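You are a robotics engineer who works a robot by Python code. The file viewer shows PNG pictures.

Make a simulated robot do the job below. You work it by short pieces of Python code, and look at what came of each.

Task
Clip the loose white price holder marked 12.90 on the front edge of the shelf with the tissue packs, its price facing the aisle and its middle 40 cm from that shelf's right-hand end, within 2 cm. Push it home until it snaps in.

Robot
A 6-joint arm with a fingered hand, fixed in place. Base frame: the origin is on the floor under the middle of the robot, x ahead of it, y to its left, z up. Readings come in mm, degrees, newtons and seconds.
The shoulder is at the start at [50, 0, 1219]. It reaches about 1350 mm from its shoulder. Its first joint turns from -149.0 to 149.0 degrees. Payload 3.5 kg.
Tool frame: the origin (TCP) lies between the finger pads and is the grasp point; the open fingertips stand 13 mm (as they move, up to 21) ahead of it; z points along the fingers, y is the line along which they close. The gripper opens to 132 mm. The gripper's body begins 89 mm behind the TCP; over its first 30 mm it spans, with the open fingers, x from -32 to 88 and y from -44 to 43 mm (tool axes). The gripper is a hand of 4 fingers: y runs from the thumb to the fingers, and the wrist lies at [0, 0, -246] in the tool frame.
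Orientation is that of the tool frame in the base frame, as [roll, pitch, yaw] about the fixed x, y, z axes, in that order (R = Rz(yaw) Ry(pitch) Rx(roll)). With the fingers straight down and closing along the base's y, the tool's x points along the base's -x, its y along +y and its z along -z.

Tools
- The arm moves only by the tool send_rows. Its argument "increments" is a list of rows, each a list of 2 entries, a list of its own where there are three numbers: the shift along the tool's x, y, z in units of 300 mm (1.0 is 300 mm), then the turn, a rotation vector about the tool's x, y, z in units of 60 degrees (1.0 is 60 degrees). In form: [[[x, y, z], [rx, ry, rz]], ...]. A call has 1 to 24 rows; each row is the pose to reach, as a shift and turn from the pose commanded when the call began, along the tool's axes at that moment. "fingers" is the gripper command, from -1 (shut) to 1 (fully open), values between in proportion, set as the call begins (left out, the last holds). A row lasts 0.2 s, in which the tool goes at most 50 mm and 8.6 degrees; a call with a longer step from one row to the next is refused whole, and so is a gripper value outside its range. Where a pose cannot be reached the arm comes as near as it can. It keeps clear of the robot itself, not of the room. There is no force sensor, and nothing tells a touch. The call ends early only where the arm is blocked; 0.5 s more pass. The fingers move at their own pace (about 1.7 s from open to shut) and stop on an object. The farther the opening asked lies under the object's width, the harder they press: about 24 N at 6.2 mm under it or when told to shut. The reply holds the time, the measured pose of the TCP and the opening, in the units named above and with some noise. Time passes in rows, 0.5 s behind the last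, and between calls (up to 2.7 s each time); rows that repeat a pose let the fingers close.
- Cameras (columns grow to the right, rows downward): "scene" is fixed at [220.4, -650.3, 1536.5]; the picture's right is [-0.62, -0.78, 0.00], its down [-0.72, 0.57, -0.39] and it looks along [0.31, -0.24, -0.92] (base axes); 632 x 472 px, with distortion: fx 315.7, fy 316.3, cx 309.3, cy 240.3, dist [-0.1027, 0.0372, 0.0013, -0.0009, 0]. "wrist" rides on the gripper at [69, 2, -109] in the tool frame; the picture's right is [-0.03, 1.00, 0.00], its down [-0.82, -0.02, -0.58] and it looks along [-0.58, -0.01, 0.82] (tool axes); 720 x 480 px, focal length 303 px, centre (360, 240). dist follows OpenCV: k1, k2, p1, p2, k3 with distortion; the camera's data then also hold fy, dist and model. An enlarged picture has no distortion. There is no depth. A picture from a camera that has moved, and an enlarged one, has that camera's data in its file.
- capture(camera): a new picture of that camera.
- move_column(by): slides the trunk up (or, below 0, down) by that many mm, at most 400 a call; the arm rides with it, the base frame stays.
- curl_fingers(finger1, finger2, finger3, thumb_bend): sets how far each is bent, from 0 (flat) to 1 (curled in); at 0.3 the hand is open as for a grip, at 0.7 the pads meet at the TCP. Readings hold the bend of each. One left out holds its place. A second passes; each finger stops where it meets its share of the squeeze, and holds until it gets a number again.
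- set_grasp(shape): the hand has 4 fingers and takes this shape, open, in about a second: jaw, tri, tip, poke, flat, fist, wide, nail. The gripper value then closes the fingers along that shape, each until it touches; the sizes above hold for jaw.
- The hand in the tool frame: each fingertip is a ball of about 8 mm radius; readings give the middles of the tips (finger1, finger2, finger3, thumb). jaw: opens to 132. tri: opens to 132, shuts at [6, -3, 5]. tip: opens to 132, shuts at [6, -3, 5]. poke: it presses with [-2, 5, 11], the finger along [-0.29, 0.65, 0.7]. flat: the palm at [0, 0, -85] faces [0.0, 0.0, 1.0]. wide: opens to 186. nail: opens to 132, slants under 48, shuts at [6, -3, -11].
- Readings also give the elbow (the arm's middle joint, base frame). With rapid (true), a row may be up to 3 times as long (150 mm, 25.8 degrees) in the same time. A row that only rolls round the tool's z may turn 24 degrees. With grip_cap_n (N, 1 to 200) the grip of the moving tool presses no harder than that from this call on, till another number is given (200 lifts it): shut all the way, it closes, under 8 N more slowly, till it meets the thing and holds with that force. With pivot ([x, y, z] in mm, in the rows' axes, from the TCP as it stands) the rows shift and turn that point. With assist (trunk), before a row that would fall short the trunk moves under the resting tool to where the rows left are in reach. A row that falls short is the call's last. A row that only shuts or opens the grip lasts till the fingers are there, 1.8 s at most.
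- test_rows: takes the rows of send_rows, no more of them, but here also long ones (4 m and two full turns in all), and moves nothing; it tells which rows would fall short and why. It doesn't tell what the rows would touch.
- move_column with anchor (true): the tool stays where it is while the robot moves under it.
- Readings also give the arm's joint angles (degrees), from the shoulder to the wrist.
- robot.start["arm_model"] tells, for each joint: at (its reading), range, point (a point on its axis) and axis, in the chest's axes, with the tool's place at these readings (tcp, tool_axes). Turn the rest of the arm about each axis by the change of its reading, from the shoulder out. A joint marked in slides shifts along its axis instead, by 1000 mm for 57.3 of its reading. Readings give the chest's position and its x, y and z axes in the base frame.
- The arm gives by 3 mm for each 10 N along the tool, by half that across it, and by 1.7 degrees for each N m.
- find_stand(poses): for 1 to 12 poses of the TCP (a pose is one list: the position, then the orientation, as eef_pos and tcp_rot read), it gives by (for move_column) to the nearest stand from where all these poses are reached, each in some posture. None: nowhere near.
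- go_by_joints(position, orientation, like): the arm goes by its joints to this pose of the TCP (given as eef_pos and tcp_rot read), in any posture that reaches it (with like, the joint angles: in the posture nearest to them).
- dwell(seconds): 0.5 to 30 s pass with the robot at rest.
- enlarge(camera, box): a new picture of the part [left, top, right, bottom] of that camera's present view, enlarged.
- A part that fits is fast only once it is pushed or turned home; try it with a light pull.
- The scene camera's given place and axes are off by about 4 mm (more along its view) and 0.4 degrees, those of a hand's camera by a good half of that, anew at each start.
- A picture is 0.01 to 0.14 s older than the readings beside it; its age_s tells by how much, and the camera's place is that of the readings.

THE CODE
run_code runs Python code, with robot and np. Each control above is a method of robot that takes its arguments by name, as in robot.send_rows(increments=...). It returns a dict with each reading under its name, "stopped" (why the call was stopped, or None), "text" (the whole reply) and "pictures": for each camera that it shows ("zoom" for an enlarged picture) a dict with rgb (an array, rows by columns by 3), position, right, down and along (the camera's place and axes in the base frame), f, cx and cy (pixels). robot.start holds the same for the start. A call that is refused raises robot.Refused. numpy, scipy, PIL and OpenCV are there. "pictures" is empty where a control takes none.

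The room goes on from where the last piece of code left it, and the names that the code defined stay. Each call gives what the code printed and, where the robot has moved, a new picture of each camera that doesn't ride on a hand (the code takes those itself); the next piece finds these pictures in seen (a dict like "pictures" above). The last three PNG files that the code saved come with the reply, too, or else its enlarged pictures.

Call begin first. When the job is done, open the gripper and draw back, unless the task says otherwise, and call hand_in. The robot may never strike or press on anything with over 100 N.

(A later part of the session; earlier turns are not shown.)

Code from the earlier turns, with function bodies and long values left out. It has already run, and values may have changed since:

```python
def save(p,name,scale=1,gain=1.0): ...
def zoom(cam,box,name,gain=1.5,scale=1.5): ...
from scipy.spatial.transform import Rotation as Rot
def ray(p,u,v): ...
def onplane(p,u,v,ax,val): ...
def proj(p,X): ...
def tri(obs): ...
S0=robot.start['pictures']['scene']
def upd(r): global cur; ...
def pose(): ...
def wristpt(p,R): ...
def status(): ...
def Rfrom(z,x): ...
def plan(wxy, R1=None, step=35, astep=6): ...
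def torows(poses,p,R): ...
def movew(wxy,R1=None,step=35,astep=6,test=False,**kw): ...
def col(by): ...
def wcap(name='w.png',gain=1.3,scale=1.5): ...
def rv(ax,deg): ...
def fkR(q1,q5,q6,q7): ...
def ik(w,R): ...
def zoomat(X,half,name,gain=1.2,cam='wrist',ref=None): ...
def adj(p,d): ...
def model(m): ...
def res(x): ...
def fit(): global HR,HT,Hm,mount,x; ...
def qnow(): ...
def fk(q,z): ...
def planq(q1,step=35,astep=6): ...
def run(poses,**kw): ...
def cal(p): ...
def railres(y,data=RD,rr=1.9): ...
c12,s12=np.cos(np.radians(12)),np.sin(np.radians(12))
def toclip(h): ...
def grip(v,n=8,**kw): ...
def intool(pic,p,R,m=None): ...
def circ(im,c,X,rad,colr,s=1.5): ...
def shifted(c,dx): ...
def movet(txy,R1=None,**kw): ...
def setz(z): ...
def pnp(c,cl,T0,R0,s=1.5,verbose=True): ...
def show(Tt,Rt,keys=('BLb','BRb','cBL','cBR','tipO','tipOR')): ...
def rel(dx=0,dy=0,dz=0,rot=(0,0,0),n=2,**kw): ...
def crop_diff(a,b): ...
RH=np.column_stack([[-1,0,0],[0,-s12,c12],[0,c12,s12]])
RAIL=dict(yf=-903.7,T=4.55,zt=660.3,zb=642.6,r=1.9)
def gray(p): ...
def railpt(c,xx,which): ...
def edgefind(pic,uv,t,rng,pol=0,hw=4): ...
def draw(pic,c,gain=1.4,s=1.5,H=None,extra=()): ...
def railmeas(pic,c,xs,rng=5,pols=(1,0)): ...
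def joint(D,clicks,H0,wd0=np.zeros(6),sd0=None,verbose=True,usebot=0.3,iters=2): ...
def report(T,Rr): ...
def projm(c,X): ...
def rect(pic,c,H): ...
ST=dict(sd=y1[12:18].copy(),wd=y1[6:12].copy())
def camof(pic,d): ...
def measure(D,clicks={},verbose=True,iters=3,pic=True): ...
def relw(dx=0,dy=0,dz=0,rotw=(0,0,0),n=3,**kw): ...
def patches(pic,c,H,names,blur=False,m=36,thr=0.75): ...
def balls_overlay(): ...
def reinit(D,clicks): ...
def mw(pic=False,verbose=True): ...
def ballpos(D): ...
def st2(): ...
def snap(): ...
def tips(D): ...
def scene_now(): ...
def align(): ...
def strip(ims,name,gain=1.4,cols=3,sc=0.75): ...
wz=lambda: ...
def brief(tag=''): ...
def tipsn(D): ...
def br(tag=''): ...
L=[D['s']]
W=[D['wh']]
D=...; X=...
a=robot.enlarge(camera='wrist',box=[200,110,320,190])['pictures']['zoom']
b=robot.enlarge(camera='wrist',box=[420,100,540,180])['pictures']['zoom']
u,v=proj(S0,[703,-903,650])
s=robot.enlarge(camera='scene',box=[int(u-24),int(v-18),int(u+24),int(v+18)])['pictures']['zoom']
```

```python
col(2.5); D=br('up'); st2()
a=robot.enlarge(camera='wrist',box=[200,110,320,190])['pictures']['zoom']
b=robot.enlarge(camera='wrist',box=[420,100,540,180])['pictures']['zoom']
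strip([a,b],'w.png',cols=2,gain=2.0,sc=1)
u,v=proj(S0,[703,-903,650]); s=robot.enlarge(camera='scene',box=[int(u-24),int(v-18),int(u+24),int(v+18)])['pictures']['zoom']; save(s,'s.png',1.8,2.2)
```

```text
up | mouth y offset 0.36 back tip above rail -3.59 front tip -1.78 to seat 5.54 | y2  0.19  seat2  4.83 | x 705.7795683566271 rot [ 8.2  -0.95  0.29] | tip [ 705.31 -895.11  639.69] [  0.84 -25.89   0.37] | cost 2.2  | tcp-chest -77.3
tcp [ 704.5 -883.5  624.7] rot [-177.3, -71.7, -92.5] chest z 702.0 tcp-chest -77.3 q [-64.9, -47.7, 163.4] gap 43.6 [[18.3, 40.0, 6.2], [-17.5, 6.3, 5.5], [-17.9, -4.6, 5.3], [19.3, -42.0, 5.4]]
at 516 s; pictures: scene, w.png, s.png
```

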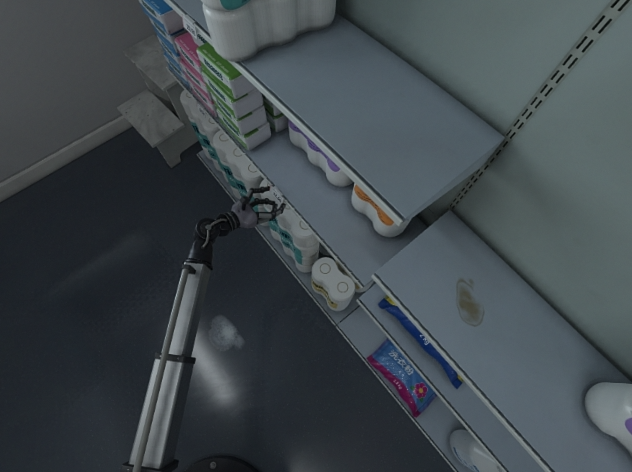

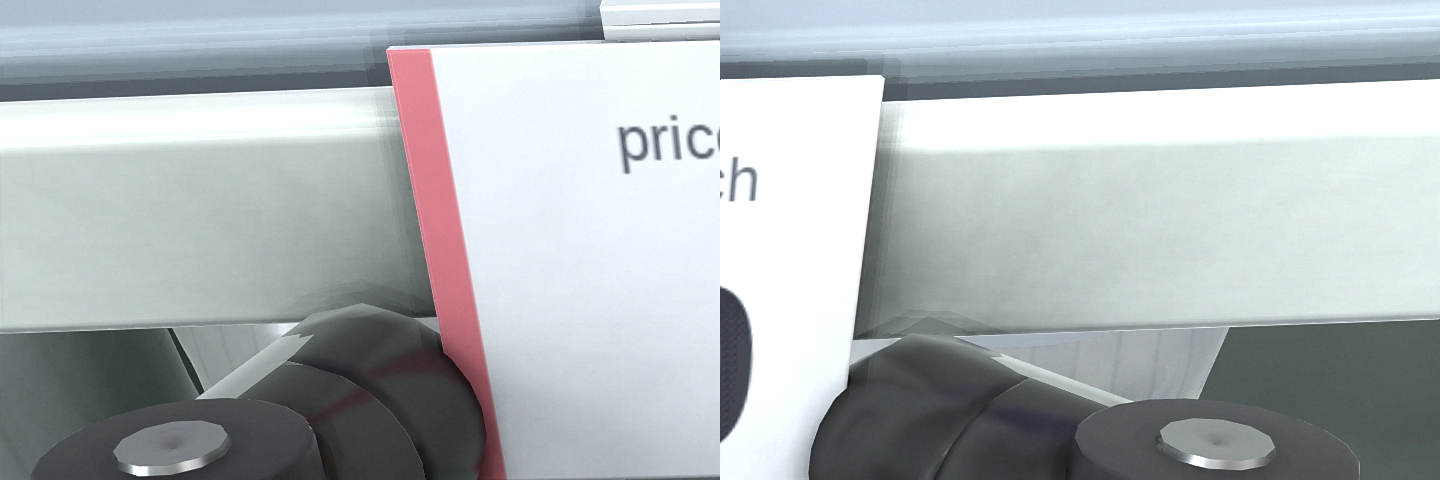

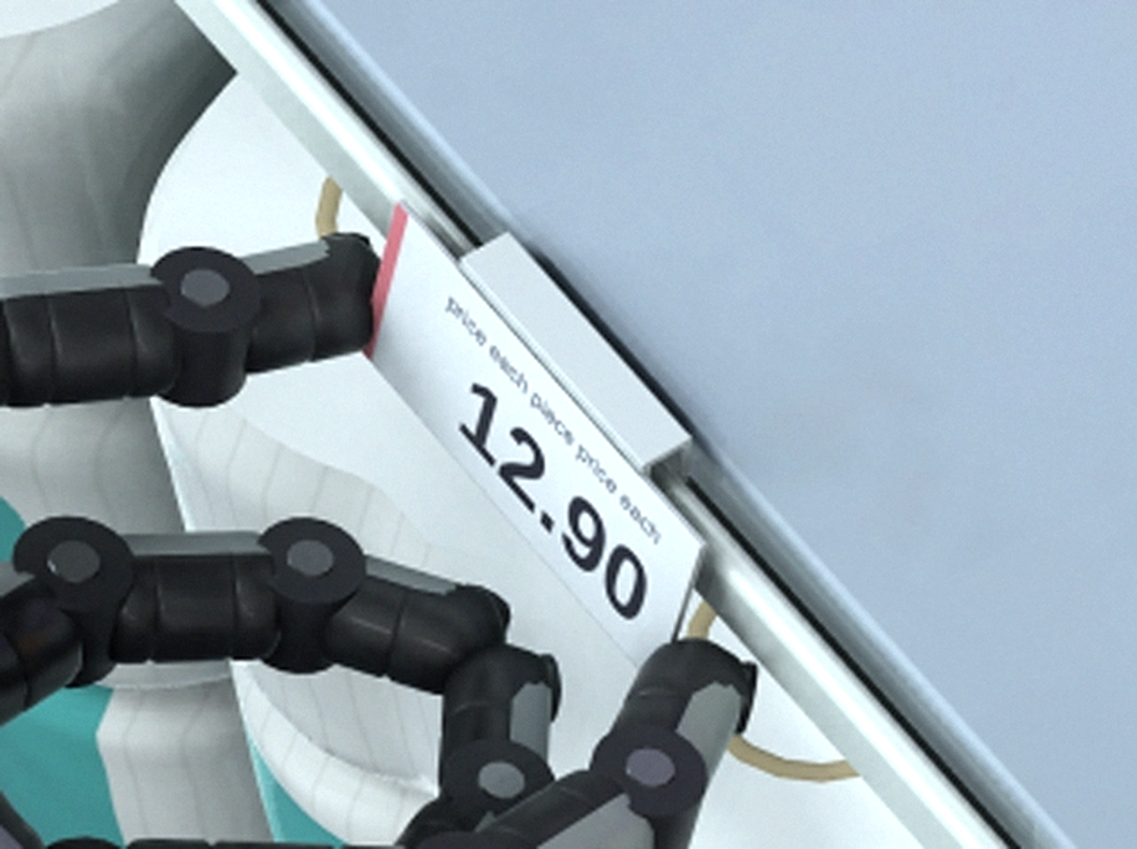

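```python
col(-3.5); D=br('dn'); st2()
relw(dy=0.6,rotw=(0,0,-0.6)); D=br('y'); X,Y=tipsn(D); st2()
L=[D['s']]; W=[D['wh']]
for k in range(3):
    z0=X[2]; col(3.0); D=br('up%d'%k); L.append(D['s']); W.append(D['wh']); X,Y=tipsn(D)
    if X[2]-z0<1.5 or abs(Y[2]-0.5)>1.2: break
st2()
strip(L,'s.png',cols=2); strip(W,'w.png',cols=2)
```

```text
dn | mouth y offset 0.36 back tip above rail -3.84 front tip -2.07 to seat 5.28 | y2  0.19  seat2  4.73 | x 705.4399202158872 rot [ 7.72 -0.74  0.28] | tip [ 704.59 -894.96  639.02] [  1.14 -26.34   0.52] | cost 2.2  | tcp-chest -76.2
tcp [ 704.4 -883.7  624.2] rot [-178.6, -71.8, -91.3] chest z 700.4 tcp-chest -76.2 q [-65.2, -47.7, 163.3] gap 43.6 [[18.3, 40.0, 6.2], [-17.5, 6.3, 5.5], [-17.9, -4.6, 5.3], [19.3, -42.0, 5.4]]
y | mouth y offset 0.34 back tip above rail -4.03 front tip -2.02 to seat 5.16 | y2  0.22  seat2  4.85 | x 705.1331124071437 rot [10.24 -0.4   0.2 ] | tip [ 704.23 -894.31  640.34] [  1.05 -25.69   0.7 ] | cost 2.2  | tcp-chest -75.7
tcp [ 703.3 -883.2  624.8] rot [-179.7, -72.2, -90.7] chest z 700.5 tcp-chest -75.7 q [-65.7, -48.3, 163.4] gap 43.6 [[18.3, 40.0, 6.2], [-17.5, 6.3, 5.5], [-17.9, -4.6, 5.3], [19.3, -42.0, 5.4]]
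up0 | mouth y offset 0.37 back tip above rail -3.81 front tip -1.73 to seat 5.39 | y2  0.21  seat2  4.99 | x 704.7570036871092 rot [11.06 -0.53  0.27] | tip [ 703.61 -894.15  641.28] [  1.33 -25.16   0.86] | cost 2.0  | tcp-chest -74.3
tcp [ 704.4 -883.   626.1] rot [-179.8, -72.4, -90.7] chest z 700.4 tcp-chest -74.3 q [-66.2, -48.3, 163.7] gap 43.6 [[18.3, 40.0, 6.2], [-17.5, 6.3, 5.5], [-17.9, -4.6, 5.3], [18.0, -42.4, 5.2]]
at 518 s; pictures: scene, s.png, w.png
```

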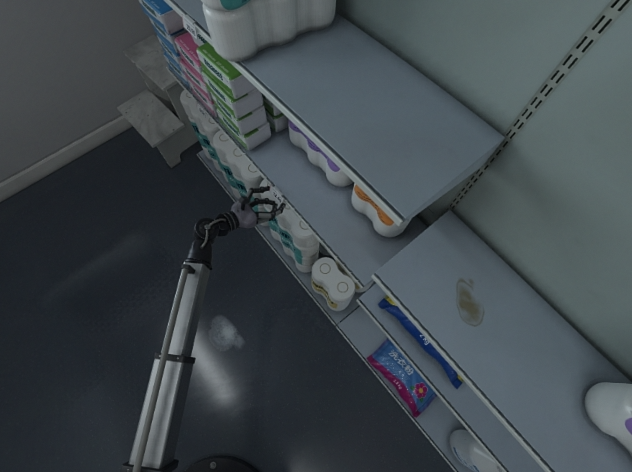

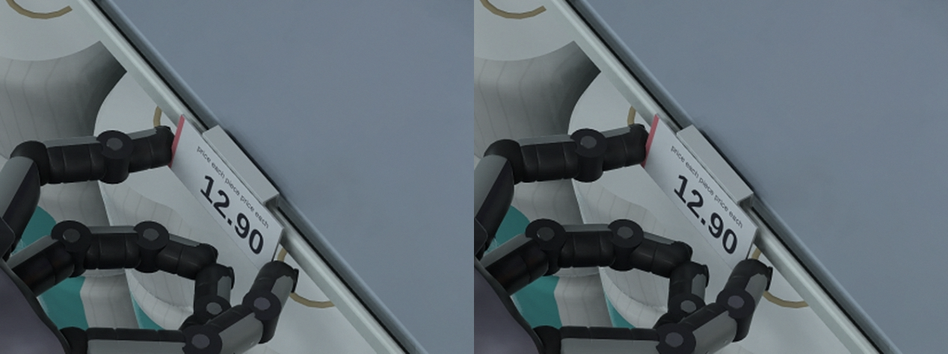

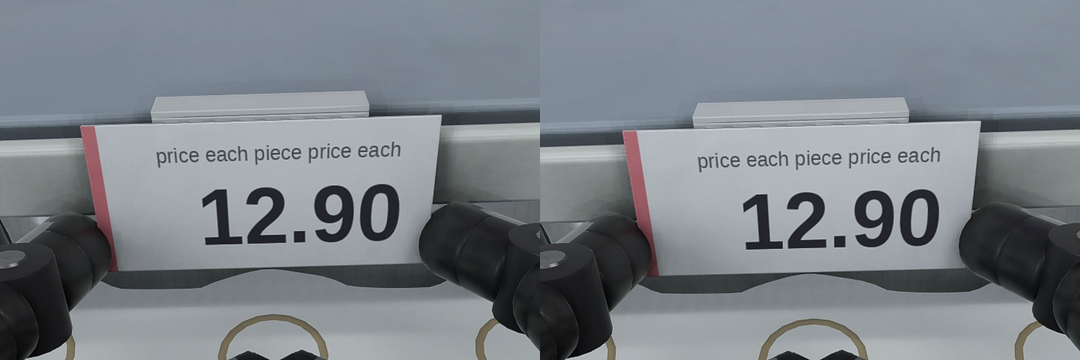

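```python
robot.dwell(seconds=0.5); upd(robot.dwell(seconds=0.5)); D=br('rest'); st2()
relw(dy=-1.0); D=br('y'); X,Y=tipsn(D); st2()
a=robot.enlarge(camera='wrist',box=[200,100,320,180])['pictures']['zoom']
b=robot.enlarge(camera='wrist',box=[420,90,540,170])['pictures']['zoom']
strip([a,b],'w.png',cols=2,gain=1.7,sc=1)
u,v=proj(S0,[703,-903,650]); s=robot.enlarge(camera='scene',box=[int(u-24),int(v-18),int(u+24),int(v+18)])['pictures']['zoom']; save(s,'s.png',1.8,2.0)
```

```text
rest | mouth y offset 0.30 back tip above rail -3.36 front tip -1.26 to seat 5.84 | y2  0.21  seat2  5.03 | x 704.5417378741448 rot [11.21 -1.1   0.23] | tip [ 703.96 -894.47  641.74] [  1.   -24.87   0.64] | cost 1.9  | tcp-chest -74.3
tcp [ 704.5 -883.   626.1] rot [-179.6, -72.6, -90.7] chest z 700.4 tcp-chest -74.3 q [-66.2, -48.3, 163.8] gap 43.6 [[18.3, 40.0, 6.2], [-17.5, 6.3, 5.5], [-17.9, -4.6, 5.3], [18.0, -42.4, 5.2]]
y | mouth y offset 0.17 back tip above rail -1.49 front tip 0.50 to seat 7.69 | y2  0.19  seat2  7.47 | x 704.191061222093 rot [10.04 -0.31 -0.  ] | tip [ 703.36 -894.86  642.72] [  0.96 -25.67   0.28] | cost 2.1  | tcp-chest -72.4
tcp [ 702.8 -883.9  628.1] rot [-179.7, -72.7, -90.7] chest z 700.5 tcp-chest -72.4 q [-66.3, -48.2, 163.8] gap 43.6 [[18.3, 40.0, 6.2], [-17.5, 6.3, 5.5], [-17.9, -4.6, 5.3], [18.0, -42.4, 5.2]]
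at 520 s; pictures: scene, w.png, s.png
```

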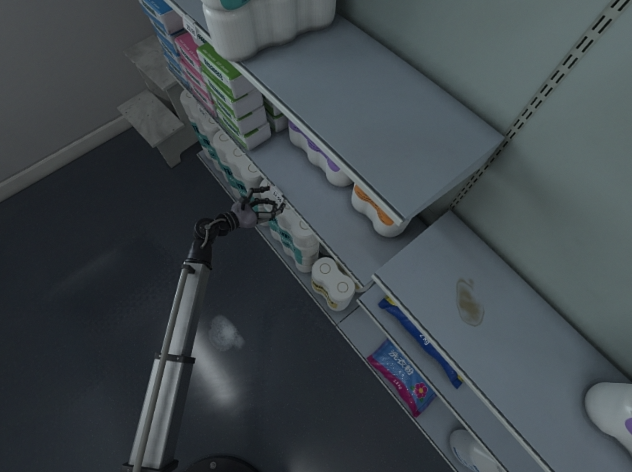

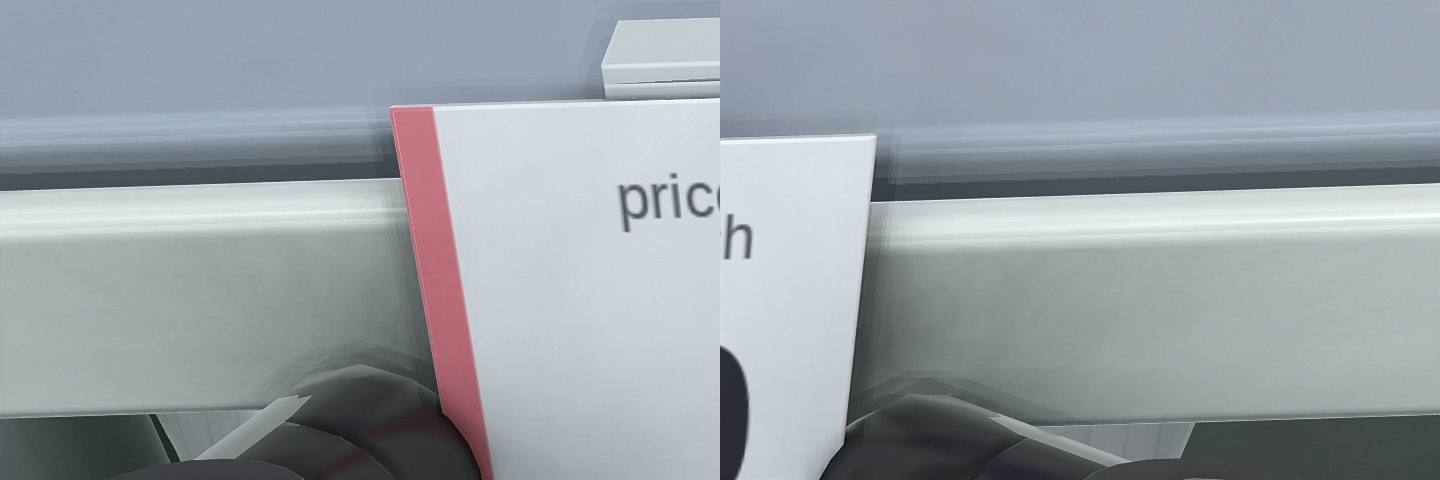

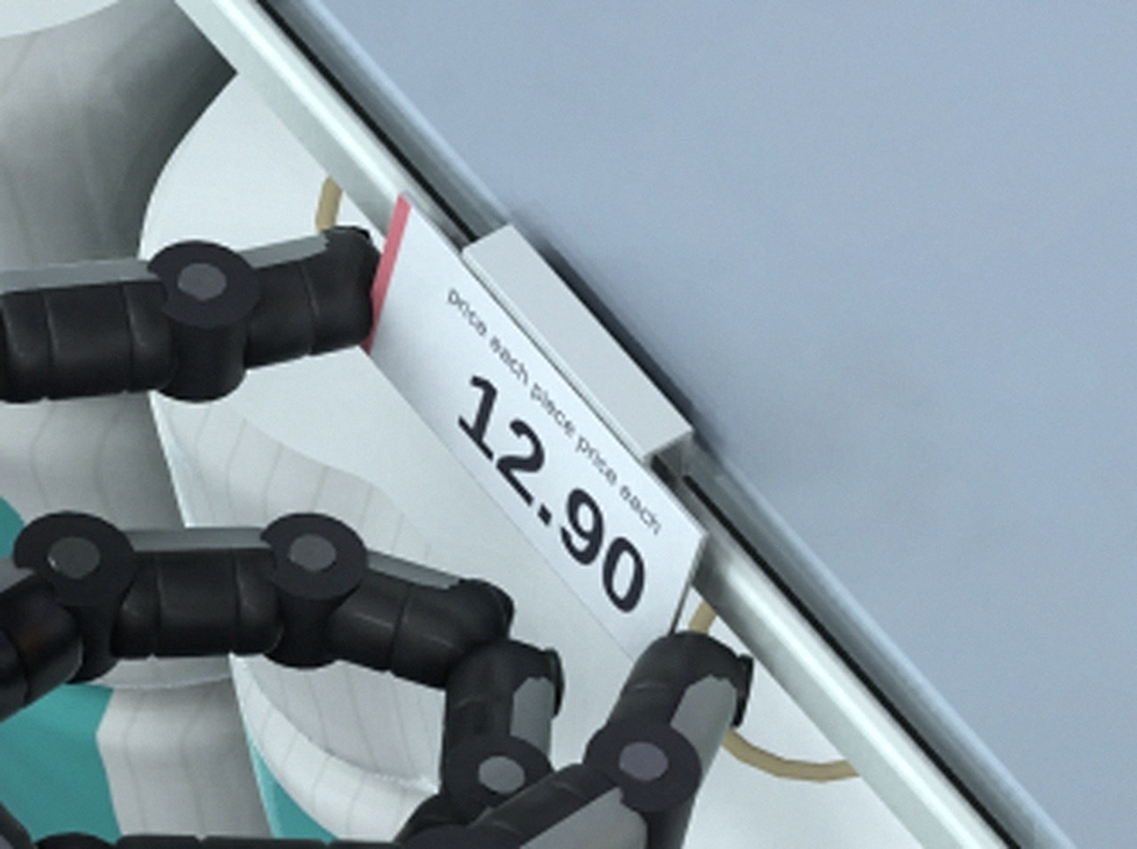

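```python
for k in range(3):
    y0=X[1]; relw(dy=-1.0); D=br('y%d'%k); X,Y=tipsn(D); st2()
a=robot.enlarge(camera='wrist',box=[200,100,320,180])['pictures']['zoom']
b=robot.enlarge(camera='wrist',box=[420,90,540,170])['pictures']['zoom']
strip([a,b],'w.png',cols=2,gain=1.7,sc=1)
u,v=proj(S0,[703,-903,650]); s=robot.enlarge(camera='scene',box=[int(u-24),int(v-18),int(u+24),int(v+18)])['pictures']['zoom']; save(s,'s.png',1.8,2.0)
```

```text
y0 | mouth y offset 0.00 back tip above rail -0.16 front tip 1.77 to seat 9.00 | y2  0.22  seat2  8.76 | x 703.6327673961509 rot [ 9.48 -0.36 -0.27] | tip [ 702.77 -894.75  643.44] [  1.06 -26.2    0.42] | cost 1.8  | tcp-chest -75.0
tcp [ 704.6 -884.3  628. ] rot [-179.6, -72.3, -91.0] chest z 703.0 tcp-chest -75.0 q [-66.1, -48.5, 163.8] gap 43.6 [[18.5, 40.2, 4.3], [-17.5, 6.3, 5.5], [-17.9, -4.6, 5.3], [18.0, -42.4, 5.2]]
y1 | mouth y offset -0.07 back tip above rail -0.15 front tip 1.77 to seat 9.02 | y2  0.21  seat2  8.79 | x 703.5176529079424 rot [ 9.3  -0.33 -0.35] | tip [ 702.67 -895.18  643.71] [  1.04 -25.81   0.21] | cost 2.0  | tcp-chest -74.9
tcp [ 704.4 -884.4  628. ] rot [-179.6, -72.5, -91.0] chest z 702.9 tcp-chest -74.9 q [-66.2, -48.5, 163.8] gap 43.6 [[18.5, 40.2, 4.3], [-17.5, 6.3, 5.5], [-17.9, -4.6, 5.3], [18.0, -42.4, 5.2]]
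y2 | mouth y offset -0.22 back tip above rail -0.05 front tip 1.86 to seat 9.11 | y2  0.18  seat2  8.86 | x 703.5241568502913 rot [ 9.21 -0.39 -0.52] | tip [ 702.59 -895.15  643.5 ] [  1.18 -26.11   0.25] | cost 1.9  | tcp-chest -74.8
tcp [ 704.6 -884.6  628. ] rot [-179.4, -72.4, -91.4] chest z 702.8 tcp-chest -74.8 q [-66.2, -48.5, 163.9] gap 43.4 [[18.5, 40.2, 4.3], [-17.5, 6.3, 5.5], [-17.9, -4.6, 5.3], [18.0, -42.4, 5.2]]
at 522 s; pictures: scene, w.png, s.png
```

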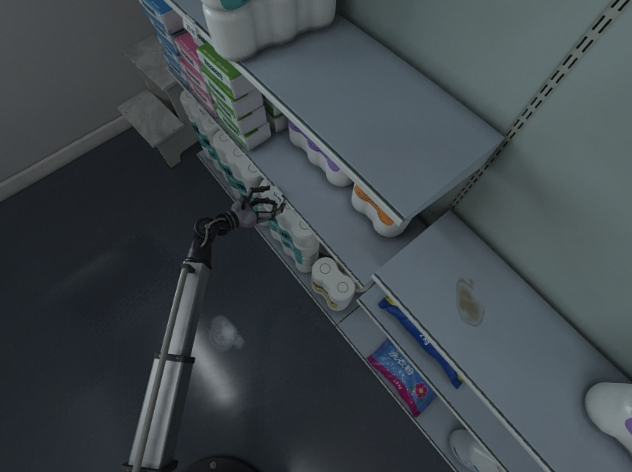

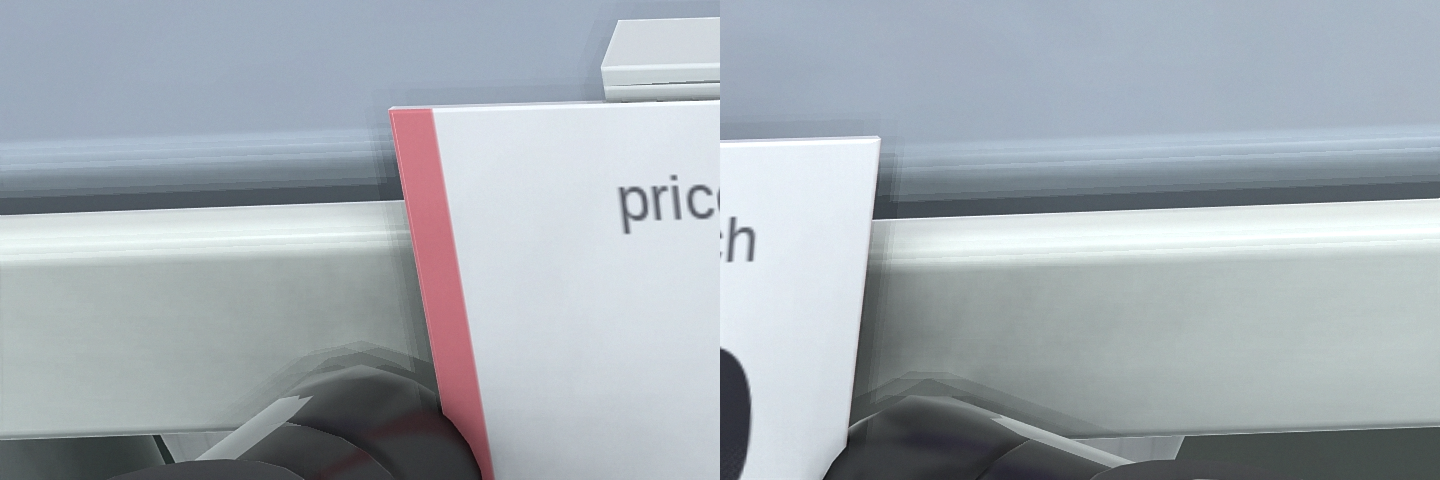

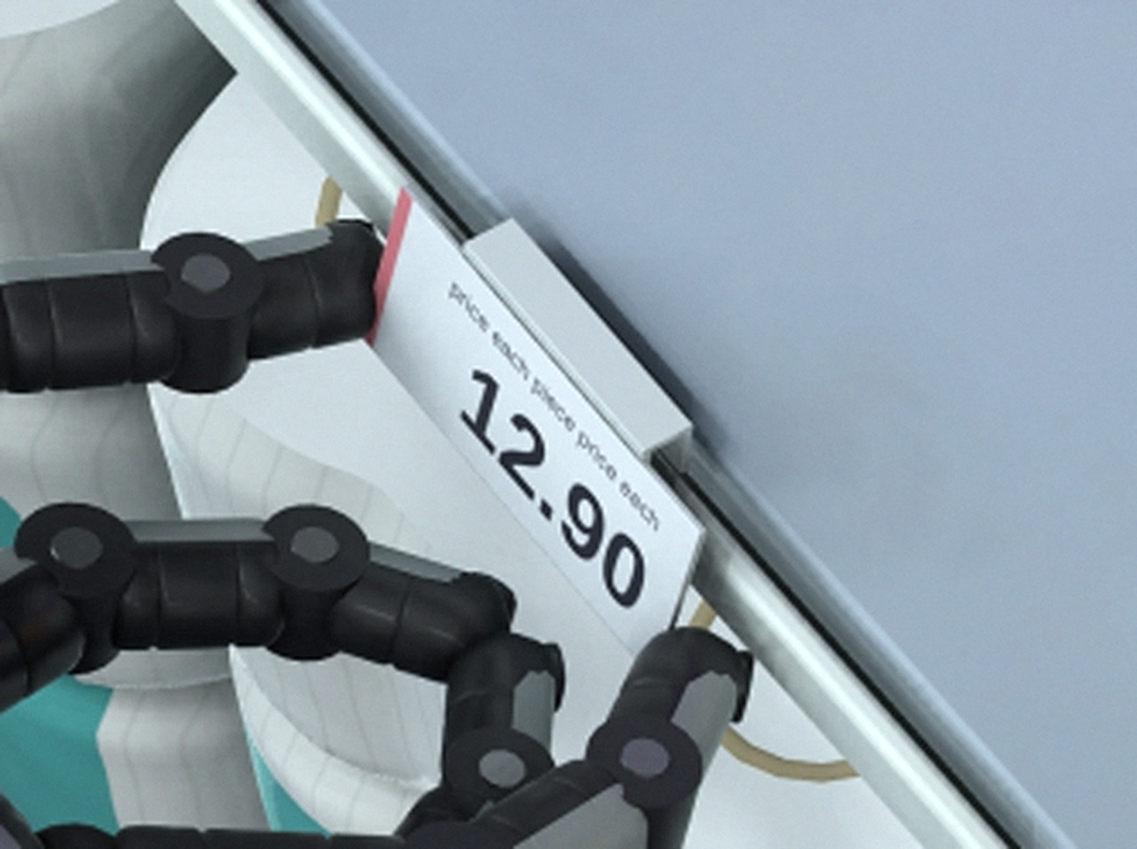

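```python
relw(dy=3.2); D=br('unload'); X,Y=tipsn(D)
col(4.0); D=br('up'); X,Y=tipsn(D)
col(4.0); D=br('up'); X,Y=tipsn(D); st2()
save(D['wh'],'w.png',1.2,1.4); save(D['s'],'s.png',1.3,1.6)
```

```text
unload | mouth y offset -0.08 back tip above rail -0.12 front tip 1.83 to seat 9.05 | y2  0.18  seat2  8.84 | x 703.7358072114897 rot [ 9.68 -0.31 -0.33] | tip [ 702.95 -894.82  643.53] [  0.97 -26.2    0.36] | cost 2.0  | tcp-chest -74.8
up | mouth y offset 1.77 back tip above rail 4.27 front tip 5.68 to seat 13.27 | y2  2.00  seat2  13.10 | x 703.8194937696752 rot [ 3.87 -0.24 -0.31] | tip [ 702.85 -894.74  646.55] [  1.11 -26.03   0.34] | cost 1.8  | tcp-chest -74.9
up | mouth y offset 1.84 back tip above rail 8.97 front tip 10.39 to seat 17.97 | y2  2.06  seat2  17.81 | x 704.2679342021413 rot [ 3.97 -0.23 -0.29] | tip [ 703.33 -894.77  651.42] [  1.07 -25.87   0.26] | cost 1.3  | tcp-chest -73.7
tcp [ 704.1 -884.5  636.2] rot [-179.9, -72.5, -90.6] chest z 709.9 tcp-chest -73.7 q [-66.2, -48.3, 163.7] gap 43.6 [[18.5, 40.2, 4.3], [-17.5, 6.3, 5.5], [-17.9, -4.6, 5.3], [18.8, -41.9, 4.6]]
at 524 s; pictures: scene, w.png, s.png
```

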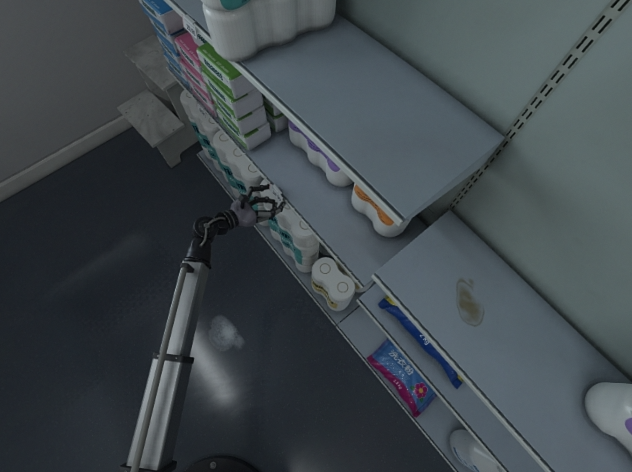

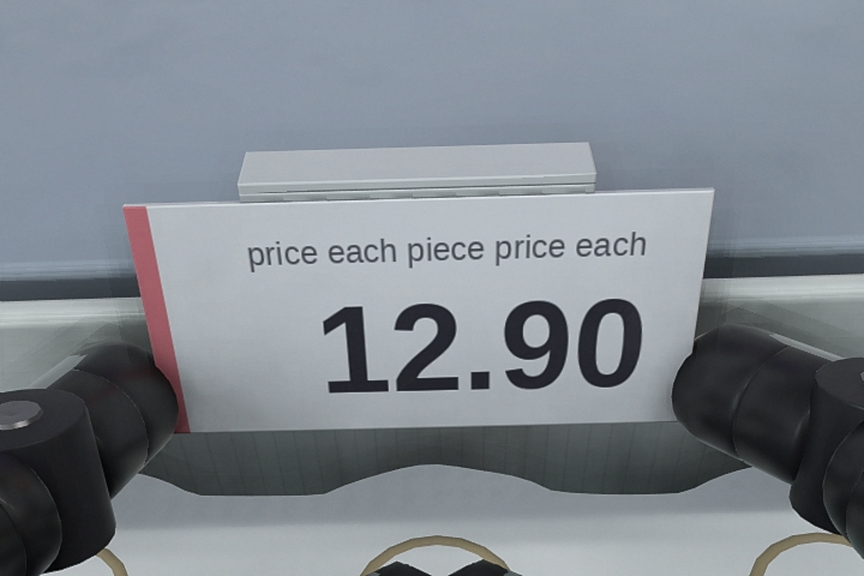

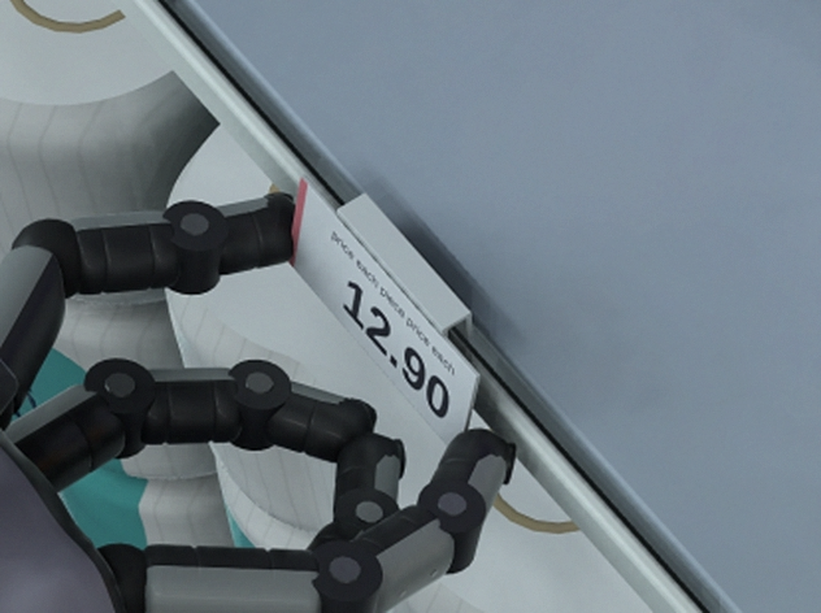

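```python
relw(dy=3.0); col(50); st2(); upd(robot.dwell(seconds=1.0))
a=np.radians(23.0); Rb=Rfrom(np.array([0,-np.cos(a),-np.sin(a)]),np.array([0,-np.sin(a),np.cos(a)]))
print(Rb)
p,R=pose(); print(np.degrees(np.arcsin(-R[2,2])))
print(ik(np.r_[np.array([704,-878])-246.4*Rb[:2,2],wristpt(p,R)[2]] if True else None,Rb)[0])
```

```text
tcp [ 703.2 -880.6  685.4] rot [-179.8, -72.5, -90.6] chest z 759.3 tcp-chest -73.9 q [-66.3, -48.4, 163.8] gap 43.6 [[18.5, 40.2, 4.3], [-17.5, 6.3, 5.5], [-17.9, -4.6, 5.3], [18.8, -41.9, 4.6]]
[[ 0.   -1.    0.  ]
 [-0.39 -0.   -0.92]
 [ 0.92  0.   -0.39]]
17.299755376434405
[ 44.81 923.97 -59.11 -49.55 158.79]
at 527 s; pictures: scene
```

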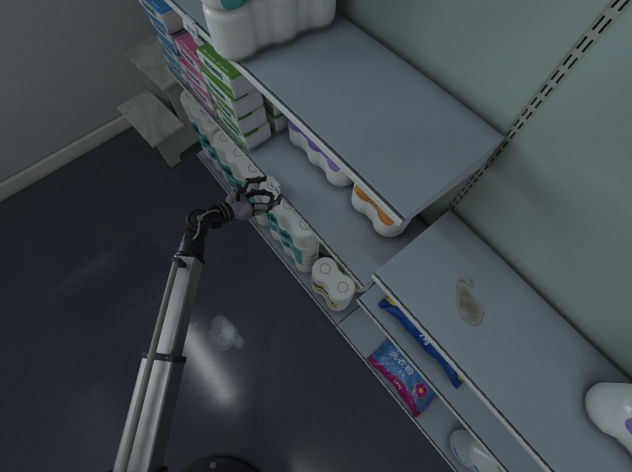

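```python
movet([703.5,-878.5],Rb,astep=3); st2()
p,R=pose(); col(638.0-p[2]); st2()
D=br('above'); save(D['wh'],'w.png',1.2,1.4); save(D['s'],'s.png',1.3,1.6)
```

```text
tcp [ 702.5 -878.2  662.2] rot [179.7, -66.8, -90.2] chest z 759.3 tcp-chest -97.1 q [-59.1, -50.0, 158.8] gap 43.6 [[18.5, 40.2, 4.3], [-17.5, 6.3, 5.5], [-17.9, -4.6, 5.3], [18.8, -41.9, 4.6]]
tcp [ 705.7 -877.7  639.4] rot [179.7, -66.6, -90.2] chest z 736.4 tcp-chest -97.0 q [-58.8, -50.2, 158.6] gap 43.6 [[18.5, 40.2, 4.3], [-17.5, 6.3, 5.5], [-17.9, -4.6, 5.3], [18.8, -41.9, 4.6]]
above | mouth y offset 4.78 back tip above rail 9.26 front tip 11.25 to seat 18.44 | y2  5.03  seat2  18.43 | x 704.3532174716803 rot [10.11 -0.04 -0.35] | tip [ 703.57 -890.04  653.39] [  0.85 -25.89   0.27] | cost 1.1  | tcp-chest -97.0
at 528 s; pictures: scene, w.png, s.png
```

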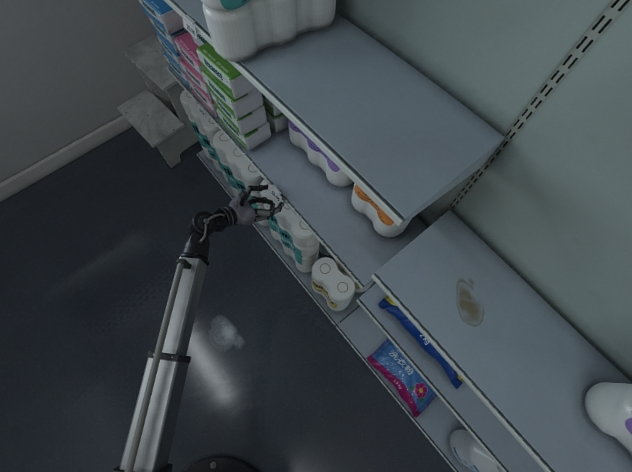

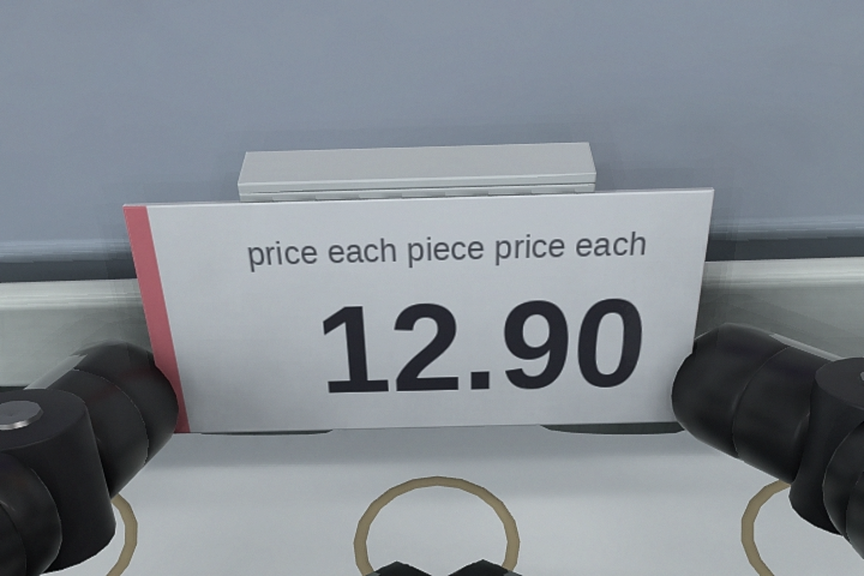

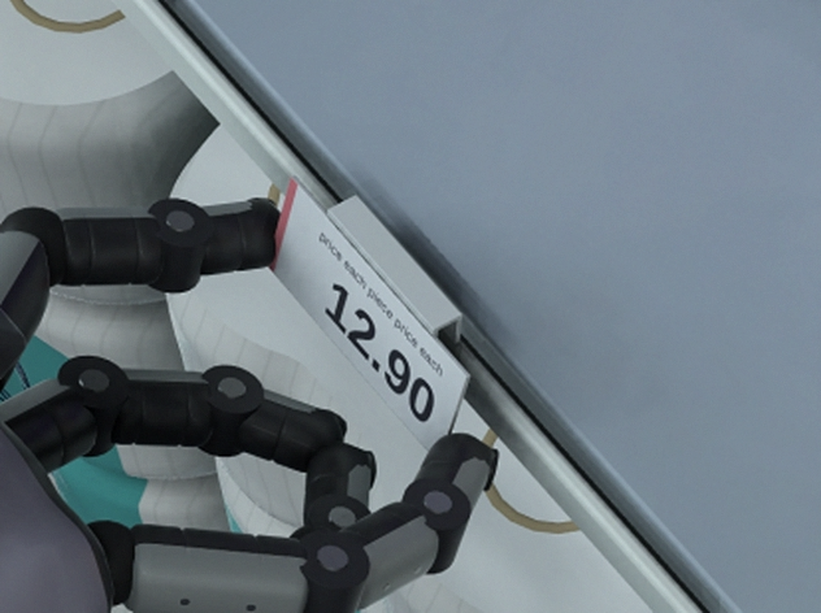

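```python
def mouth():
    T,Rr=ST['H']; ym=RAIL['yf']-RAIL['T']/2
    cl=lambda X,F,U: T+Rr@np.array([X,U*c12-F*s12,F*c12+U*s12])
    return cl(0,-4.72,-7.5)[1]-ym, cl(0,-4.72,0.8)[2]-RAIL['zt'], np.degrees(Rot.from_matrix(Rr@RH.T).as_rotvec())[0]
relw(dy=-4.7,dx=-0.8); D=br('y')
for k in range(3):
    m,z,t=mouth()
    if abs(m)<0.3: break
    relw(dy=-m); D=br('y')
col(-6.0); D=br('dn')
L=[D['s']]; W=[D['wh']]
m,z,t=mouth()
if abs(m)<0.6:
    for k in range(2):
        col(-3.0); D=br('dn'); L.append(D['s']); W.append(D['wh'])
strip(L,'s.png',cols=2); strip(W,'w.png',cols=2)
```

```text
y | mouth y offset 0.05 back tip above rail 9.27 front tip 11.28 to seat 18.46 | y2  0.31  seat2  18.43 | x 704.2176518035996 rot [10.23 -0.07 -0.36] | tip [ 703.51 -894.86  653.51] [  0.78 -25.76   0.18] | cost 2.7  | tcp-chest -97.2
dn | mouth y offset 0.07 back tip above rail 3.53 front tip 5.54 to seat 12.71 | y2  0.19  seat2  12.71 | x 704.7944174788894 rot [10.3  -0.01 -0.16] | tip [ 704.19 -894.81  647.7 ] [  0.63 -25.89   0.23] | cost 1.3  | tcp-chest -97.4
dn | mouth y offset 0.04 back tip above rail 0.34 front tip 2.34 to seat 9.52 | y2  0.25  seat2  9.59 | x 704.2961386569376 rot [10.2   0.07 -0.3 ] | tip [ 703.37 -894.82  644.4 ] [  0.94 -26.     0.18] | cost 1.3  | tcp-chest -96.4
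dn | mouth y offset 0.09 back tip above rail -2.82 front tip -0.76 to seat 6.37 | y2  0.16  seat2  6.41 | x 705.0806042367416 rot [10.8   0.04 -0.11] | tip [ 704.22 -894.76  641.49] [  0.85 -25.88   0.14] | cost 1.6  | tcp-chest -98.5
at 531 s; pictures: scene, s.png, w.png
```

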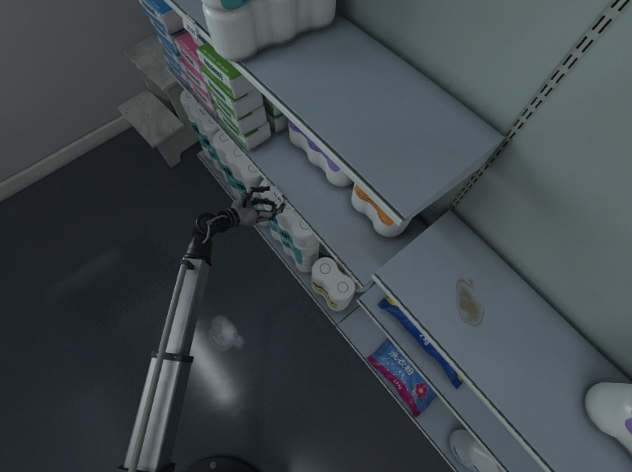

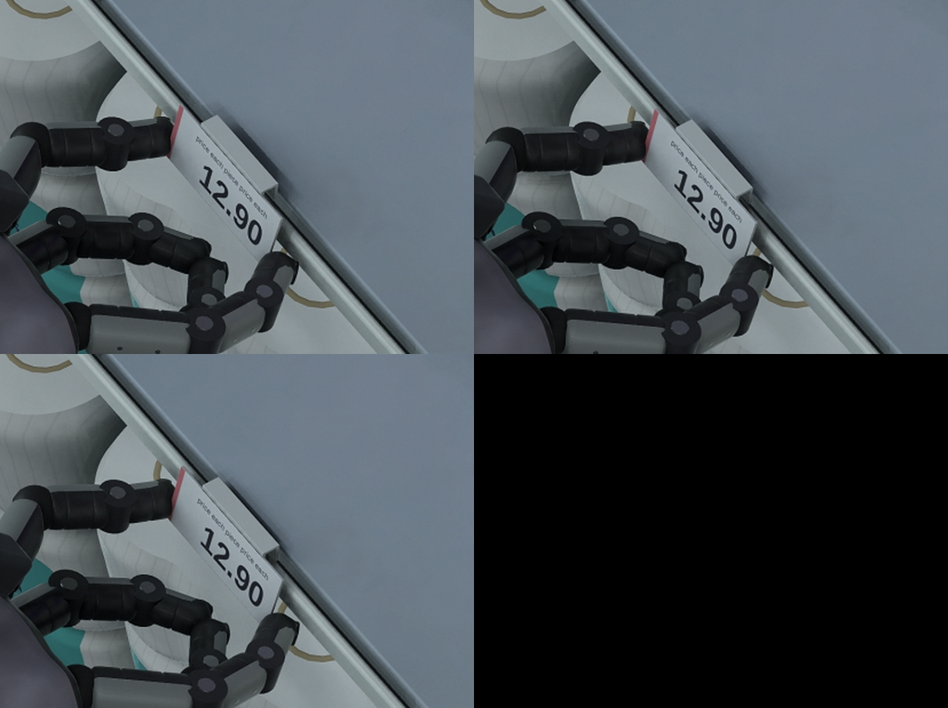

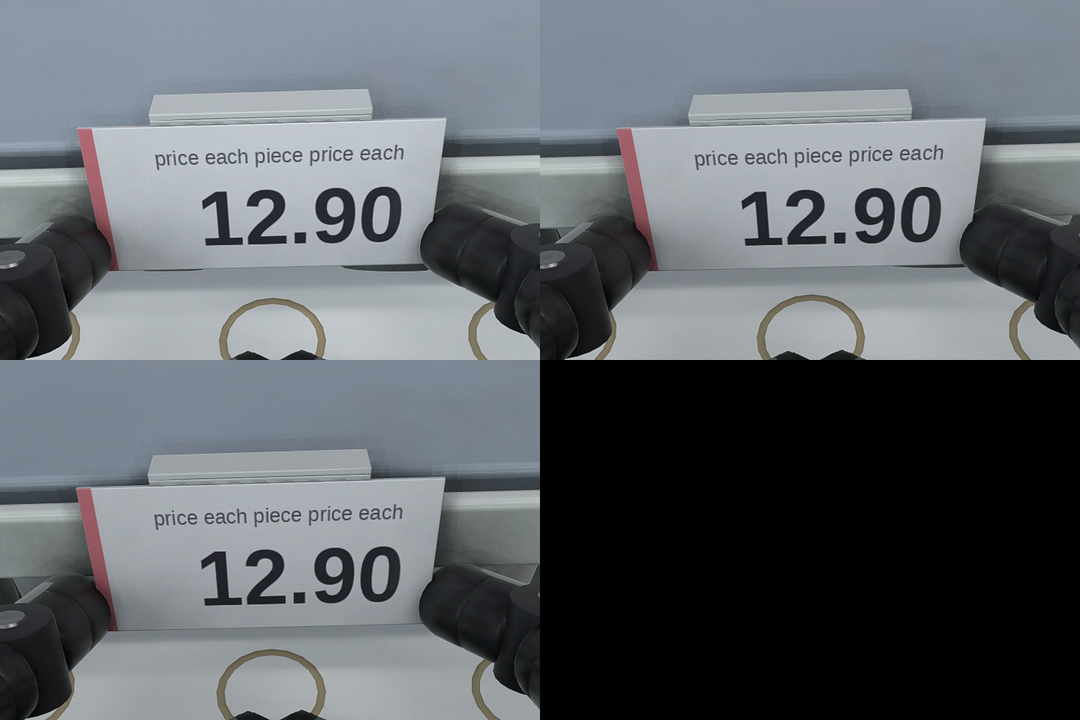

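```python
L=[];W=[]
col(-2.5); D=br('dn'); L.append(D['s']); W.append(D['wh'])
relw(dy=-1.2); D=br('y'); L.append(D['s']); W.append(D['wh'])
relw(dy=-1.2); D=br('y'); L.append(D['s']); W.append(D['wh'])
st2()
strip(L,'s.png',cols=2); strip(W,'w.png',cols=2)
```

```text
dn | mouth y offset 0.22 back tip above rail -3.89 front tip -2.36 to seat 5.16 | y2  0.28  seat2  5.20 | x 704.1639997651118 rot [ 5.15  0.05 -0.09] | tip [ 703.04 -896.39  639.16] [  1.11 -25.61   0.06] | cost 1.8  | tcp-chest -98.9
y | mouth y offset 0.09 back tip above rail -4.20 front tip -2.63 to seat 4.86 | y2  0.10  seat2  4.85 | x 704.2937345169715 rot [ 5.64 -0.01 -0.02] | tip [ 703.39 -896.23  638.78] [  0.91 -25.81   0.17] | cost 1.7  | tcp-chest -99.1
y | mouth y offset -0.03 back tip above rail -3.47 front tip -2.23 to seat 5.46 | y2  -0.06 seat2  5.42 | x 703.7247916977328 rot [ 2.21 -0.05  0.05] | tip [ 702.61 -897.4   638.71] [  1.13 -25.75   0.18] | cost 1.6  | tcp-chest -99.4
tcp [ 704.  -883.9  623.6] rot [179.9, -66.4, -90.0] chest z 723.0 tcp-chest -99.4 q [-58.3, -49.5, 158.1] gap 43.6 [[18.5, 40.2, 4.3], [-17.5, 6.3, 5.5], [-17.9, -4.6, 5.3], [18.3, -41.7, 5.2]]
at 533 s; pictures: scene, s.png, w.png
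```

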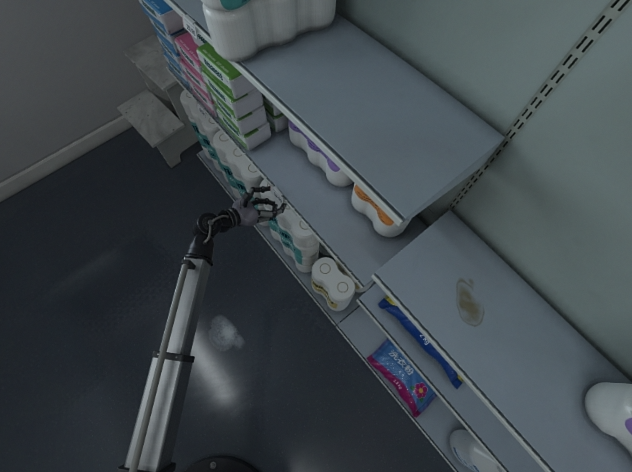

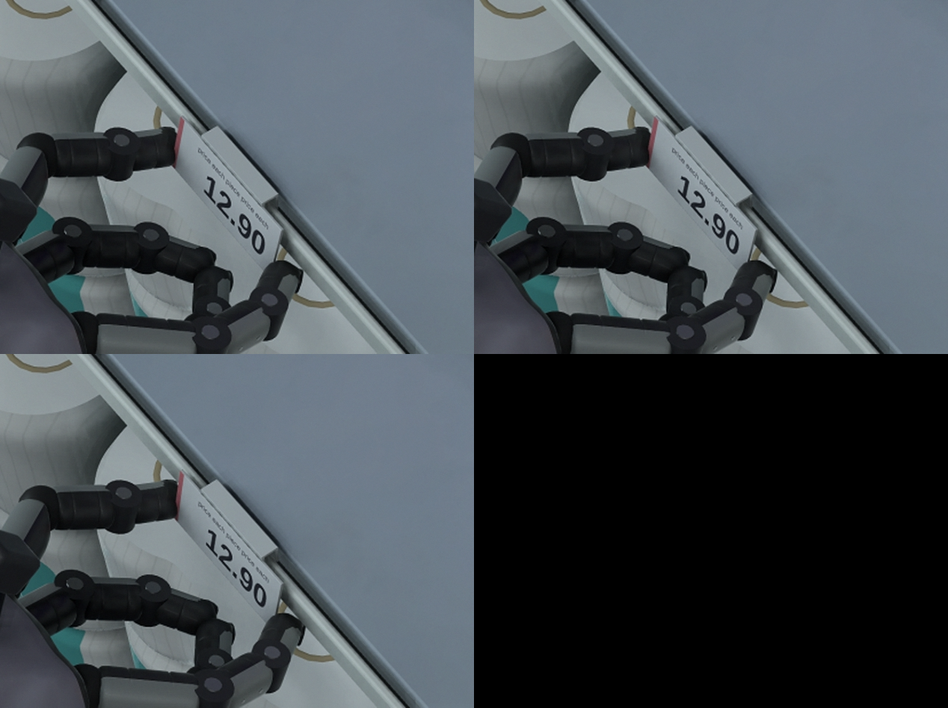

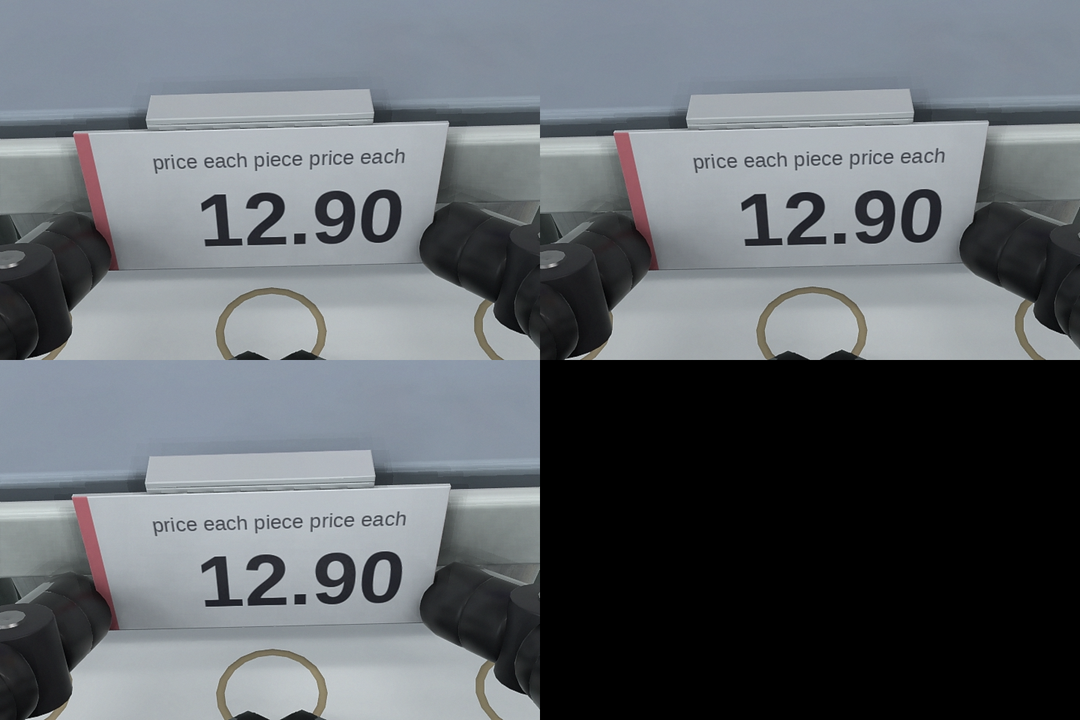

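```python
L=[];W=[]
for k in range(3):
    col(-2.0); D=br('dn'); L.append(D['s']); W.append(D['wh'])
st2()
strip(L,'s.png',cols=2); strip(W,'w.png',cols=2)
```

```text
dn | mouth y offset -0.22 back tip above rail -4.88 front tip -3.79 to seat 3.98 | y2  -0.19 seat2  3.97 | x 705.3383135922157 rot [ 0.61 -0.01 -0.04] | tip [ 704.57 -898.16  637.04] [  0.77 -25.62   0.09] | cost 1.7  | tcp-chest -99.6
dn | mouth y offset -0.18 back tip above rail -7.09 front tip -6.00 to seat 1.77 | y2  -0.23 seat2  1.72 | x 704.8923197448148 rot [ 0.59 -0.08  0.06] | tip [ 704.04 -898.11  634.78] [  0.88 -25.66   0.14] | cost 1.9  | tcp-chest -98.9
dn | mouth y offset -0.19 back tip above rail -8.92 front tip -7.91 to seat -0.10 | y2  -0.19 seat2  -0.18 | x 704.6704373936352 rot [-0.18 -0.11 -0.01] | tip [ 703.26 -898.14  632.33] [  1.46 -26.11   0.24] | cost 1.9  | tcp-chest -98.9
tcp [ 704.5 -886.   618.7] rot [179.6, -66.6, -89.8] chest z 717.6 tcp-chest -98.9 q [-58.4, -49.4, 158.1] gap 43.6 [[18.5, 40.2, 4.3], [-17.5, 6.3, 5.5], [-17.9, -4.6, 5.3], [19.4, -41.4, 5.4]]
at 535 s; pictures: scene, s.png, w.png
```

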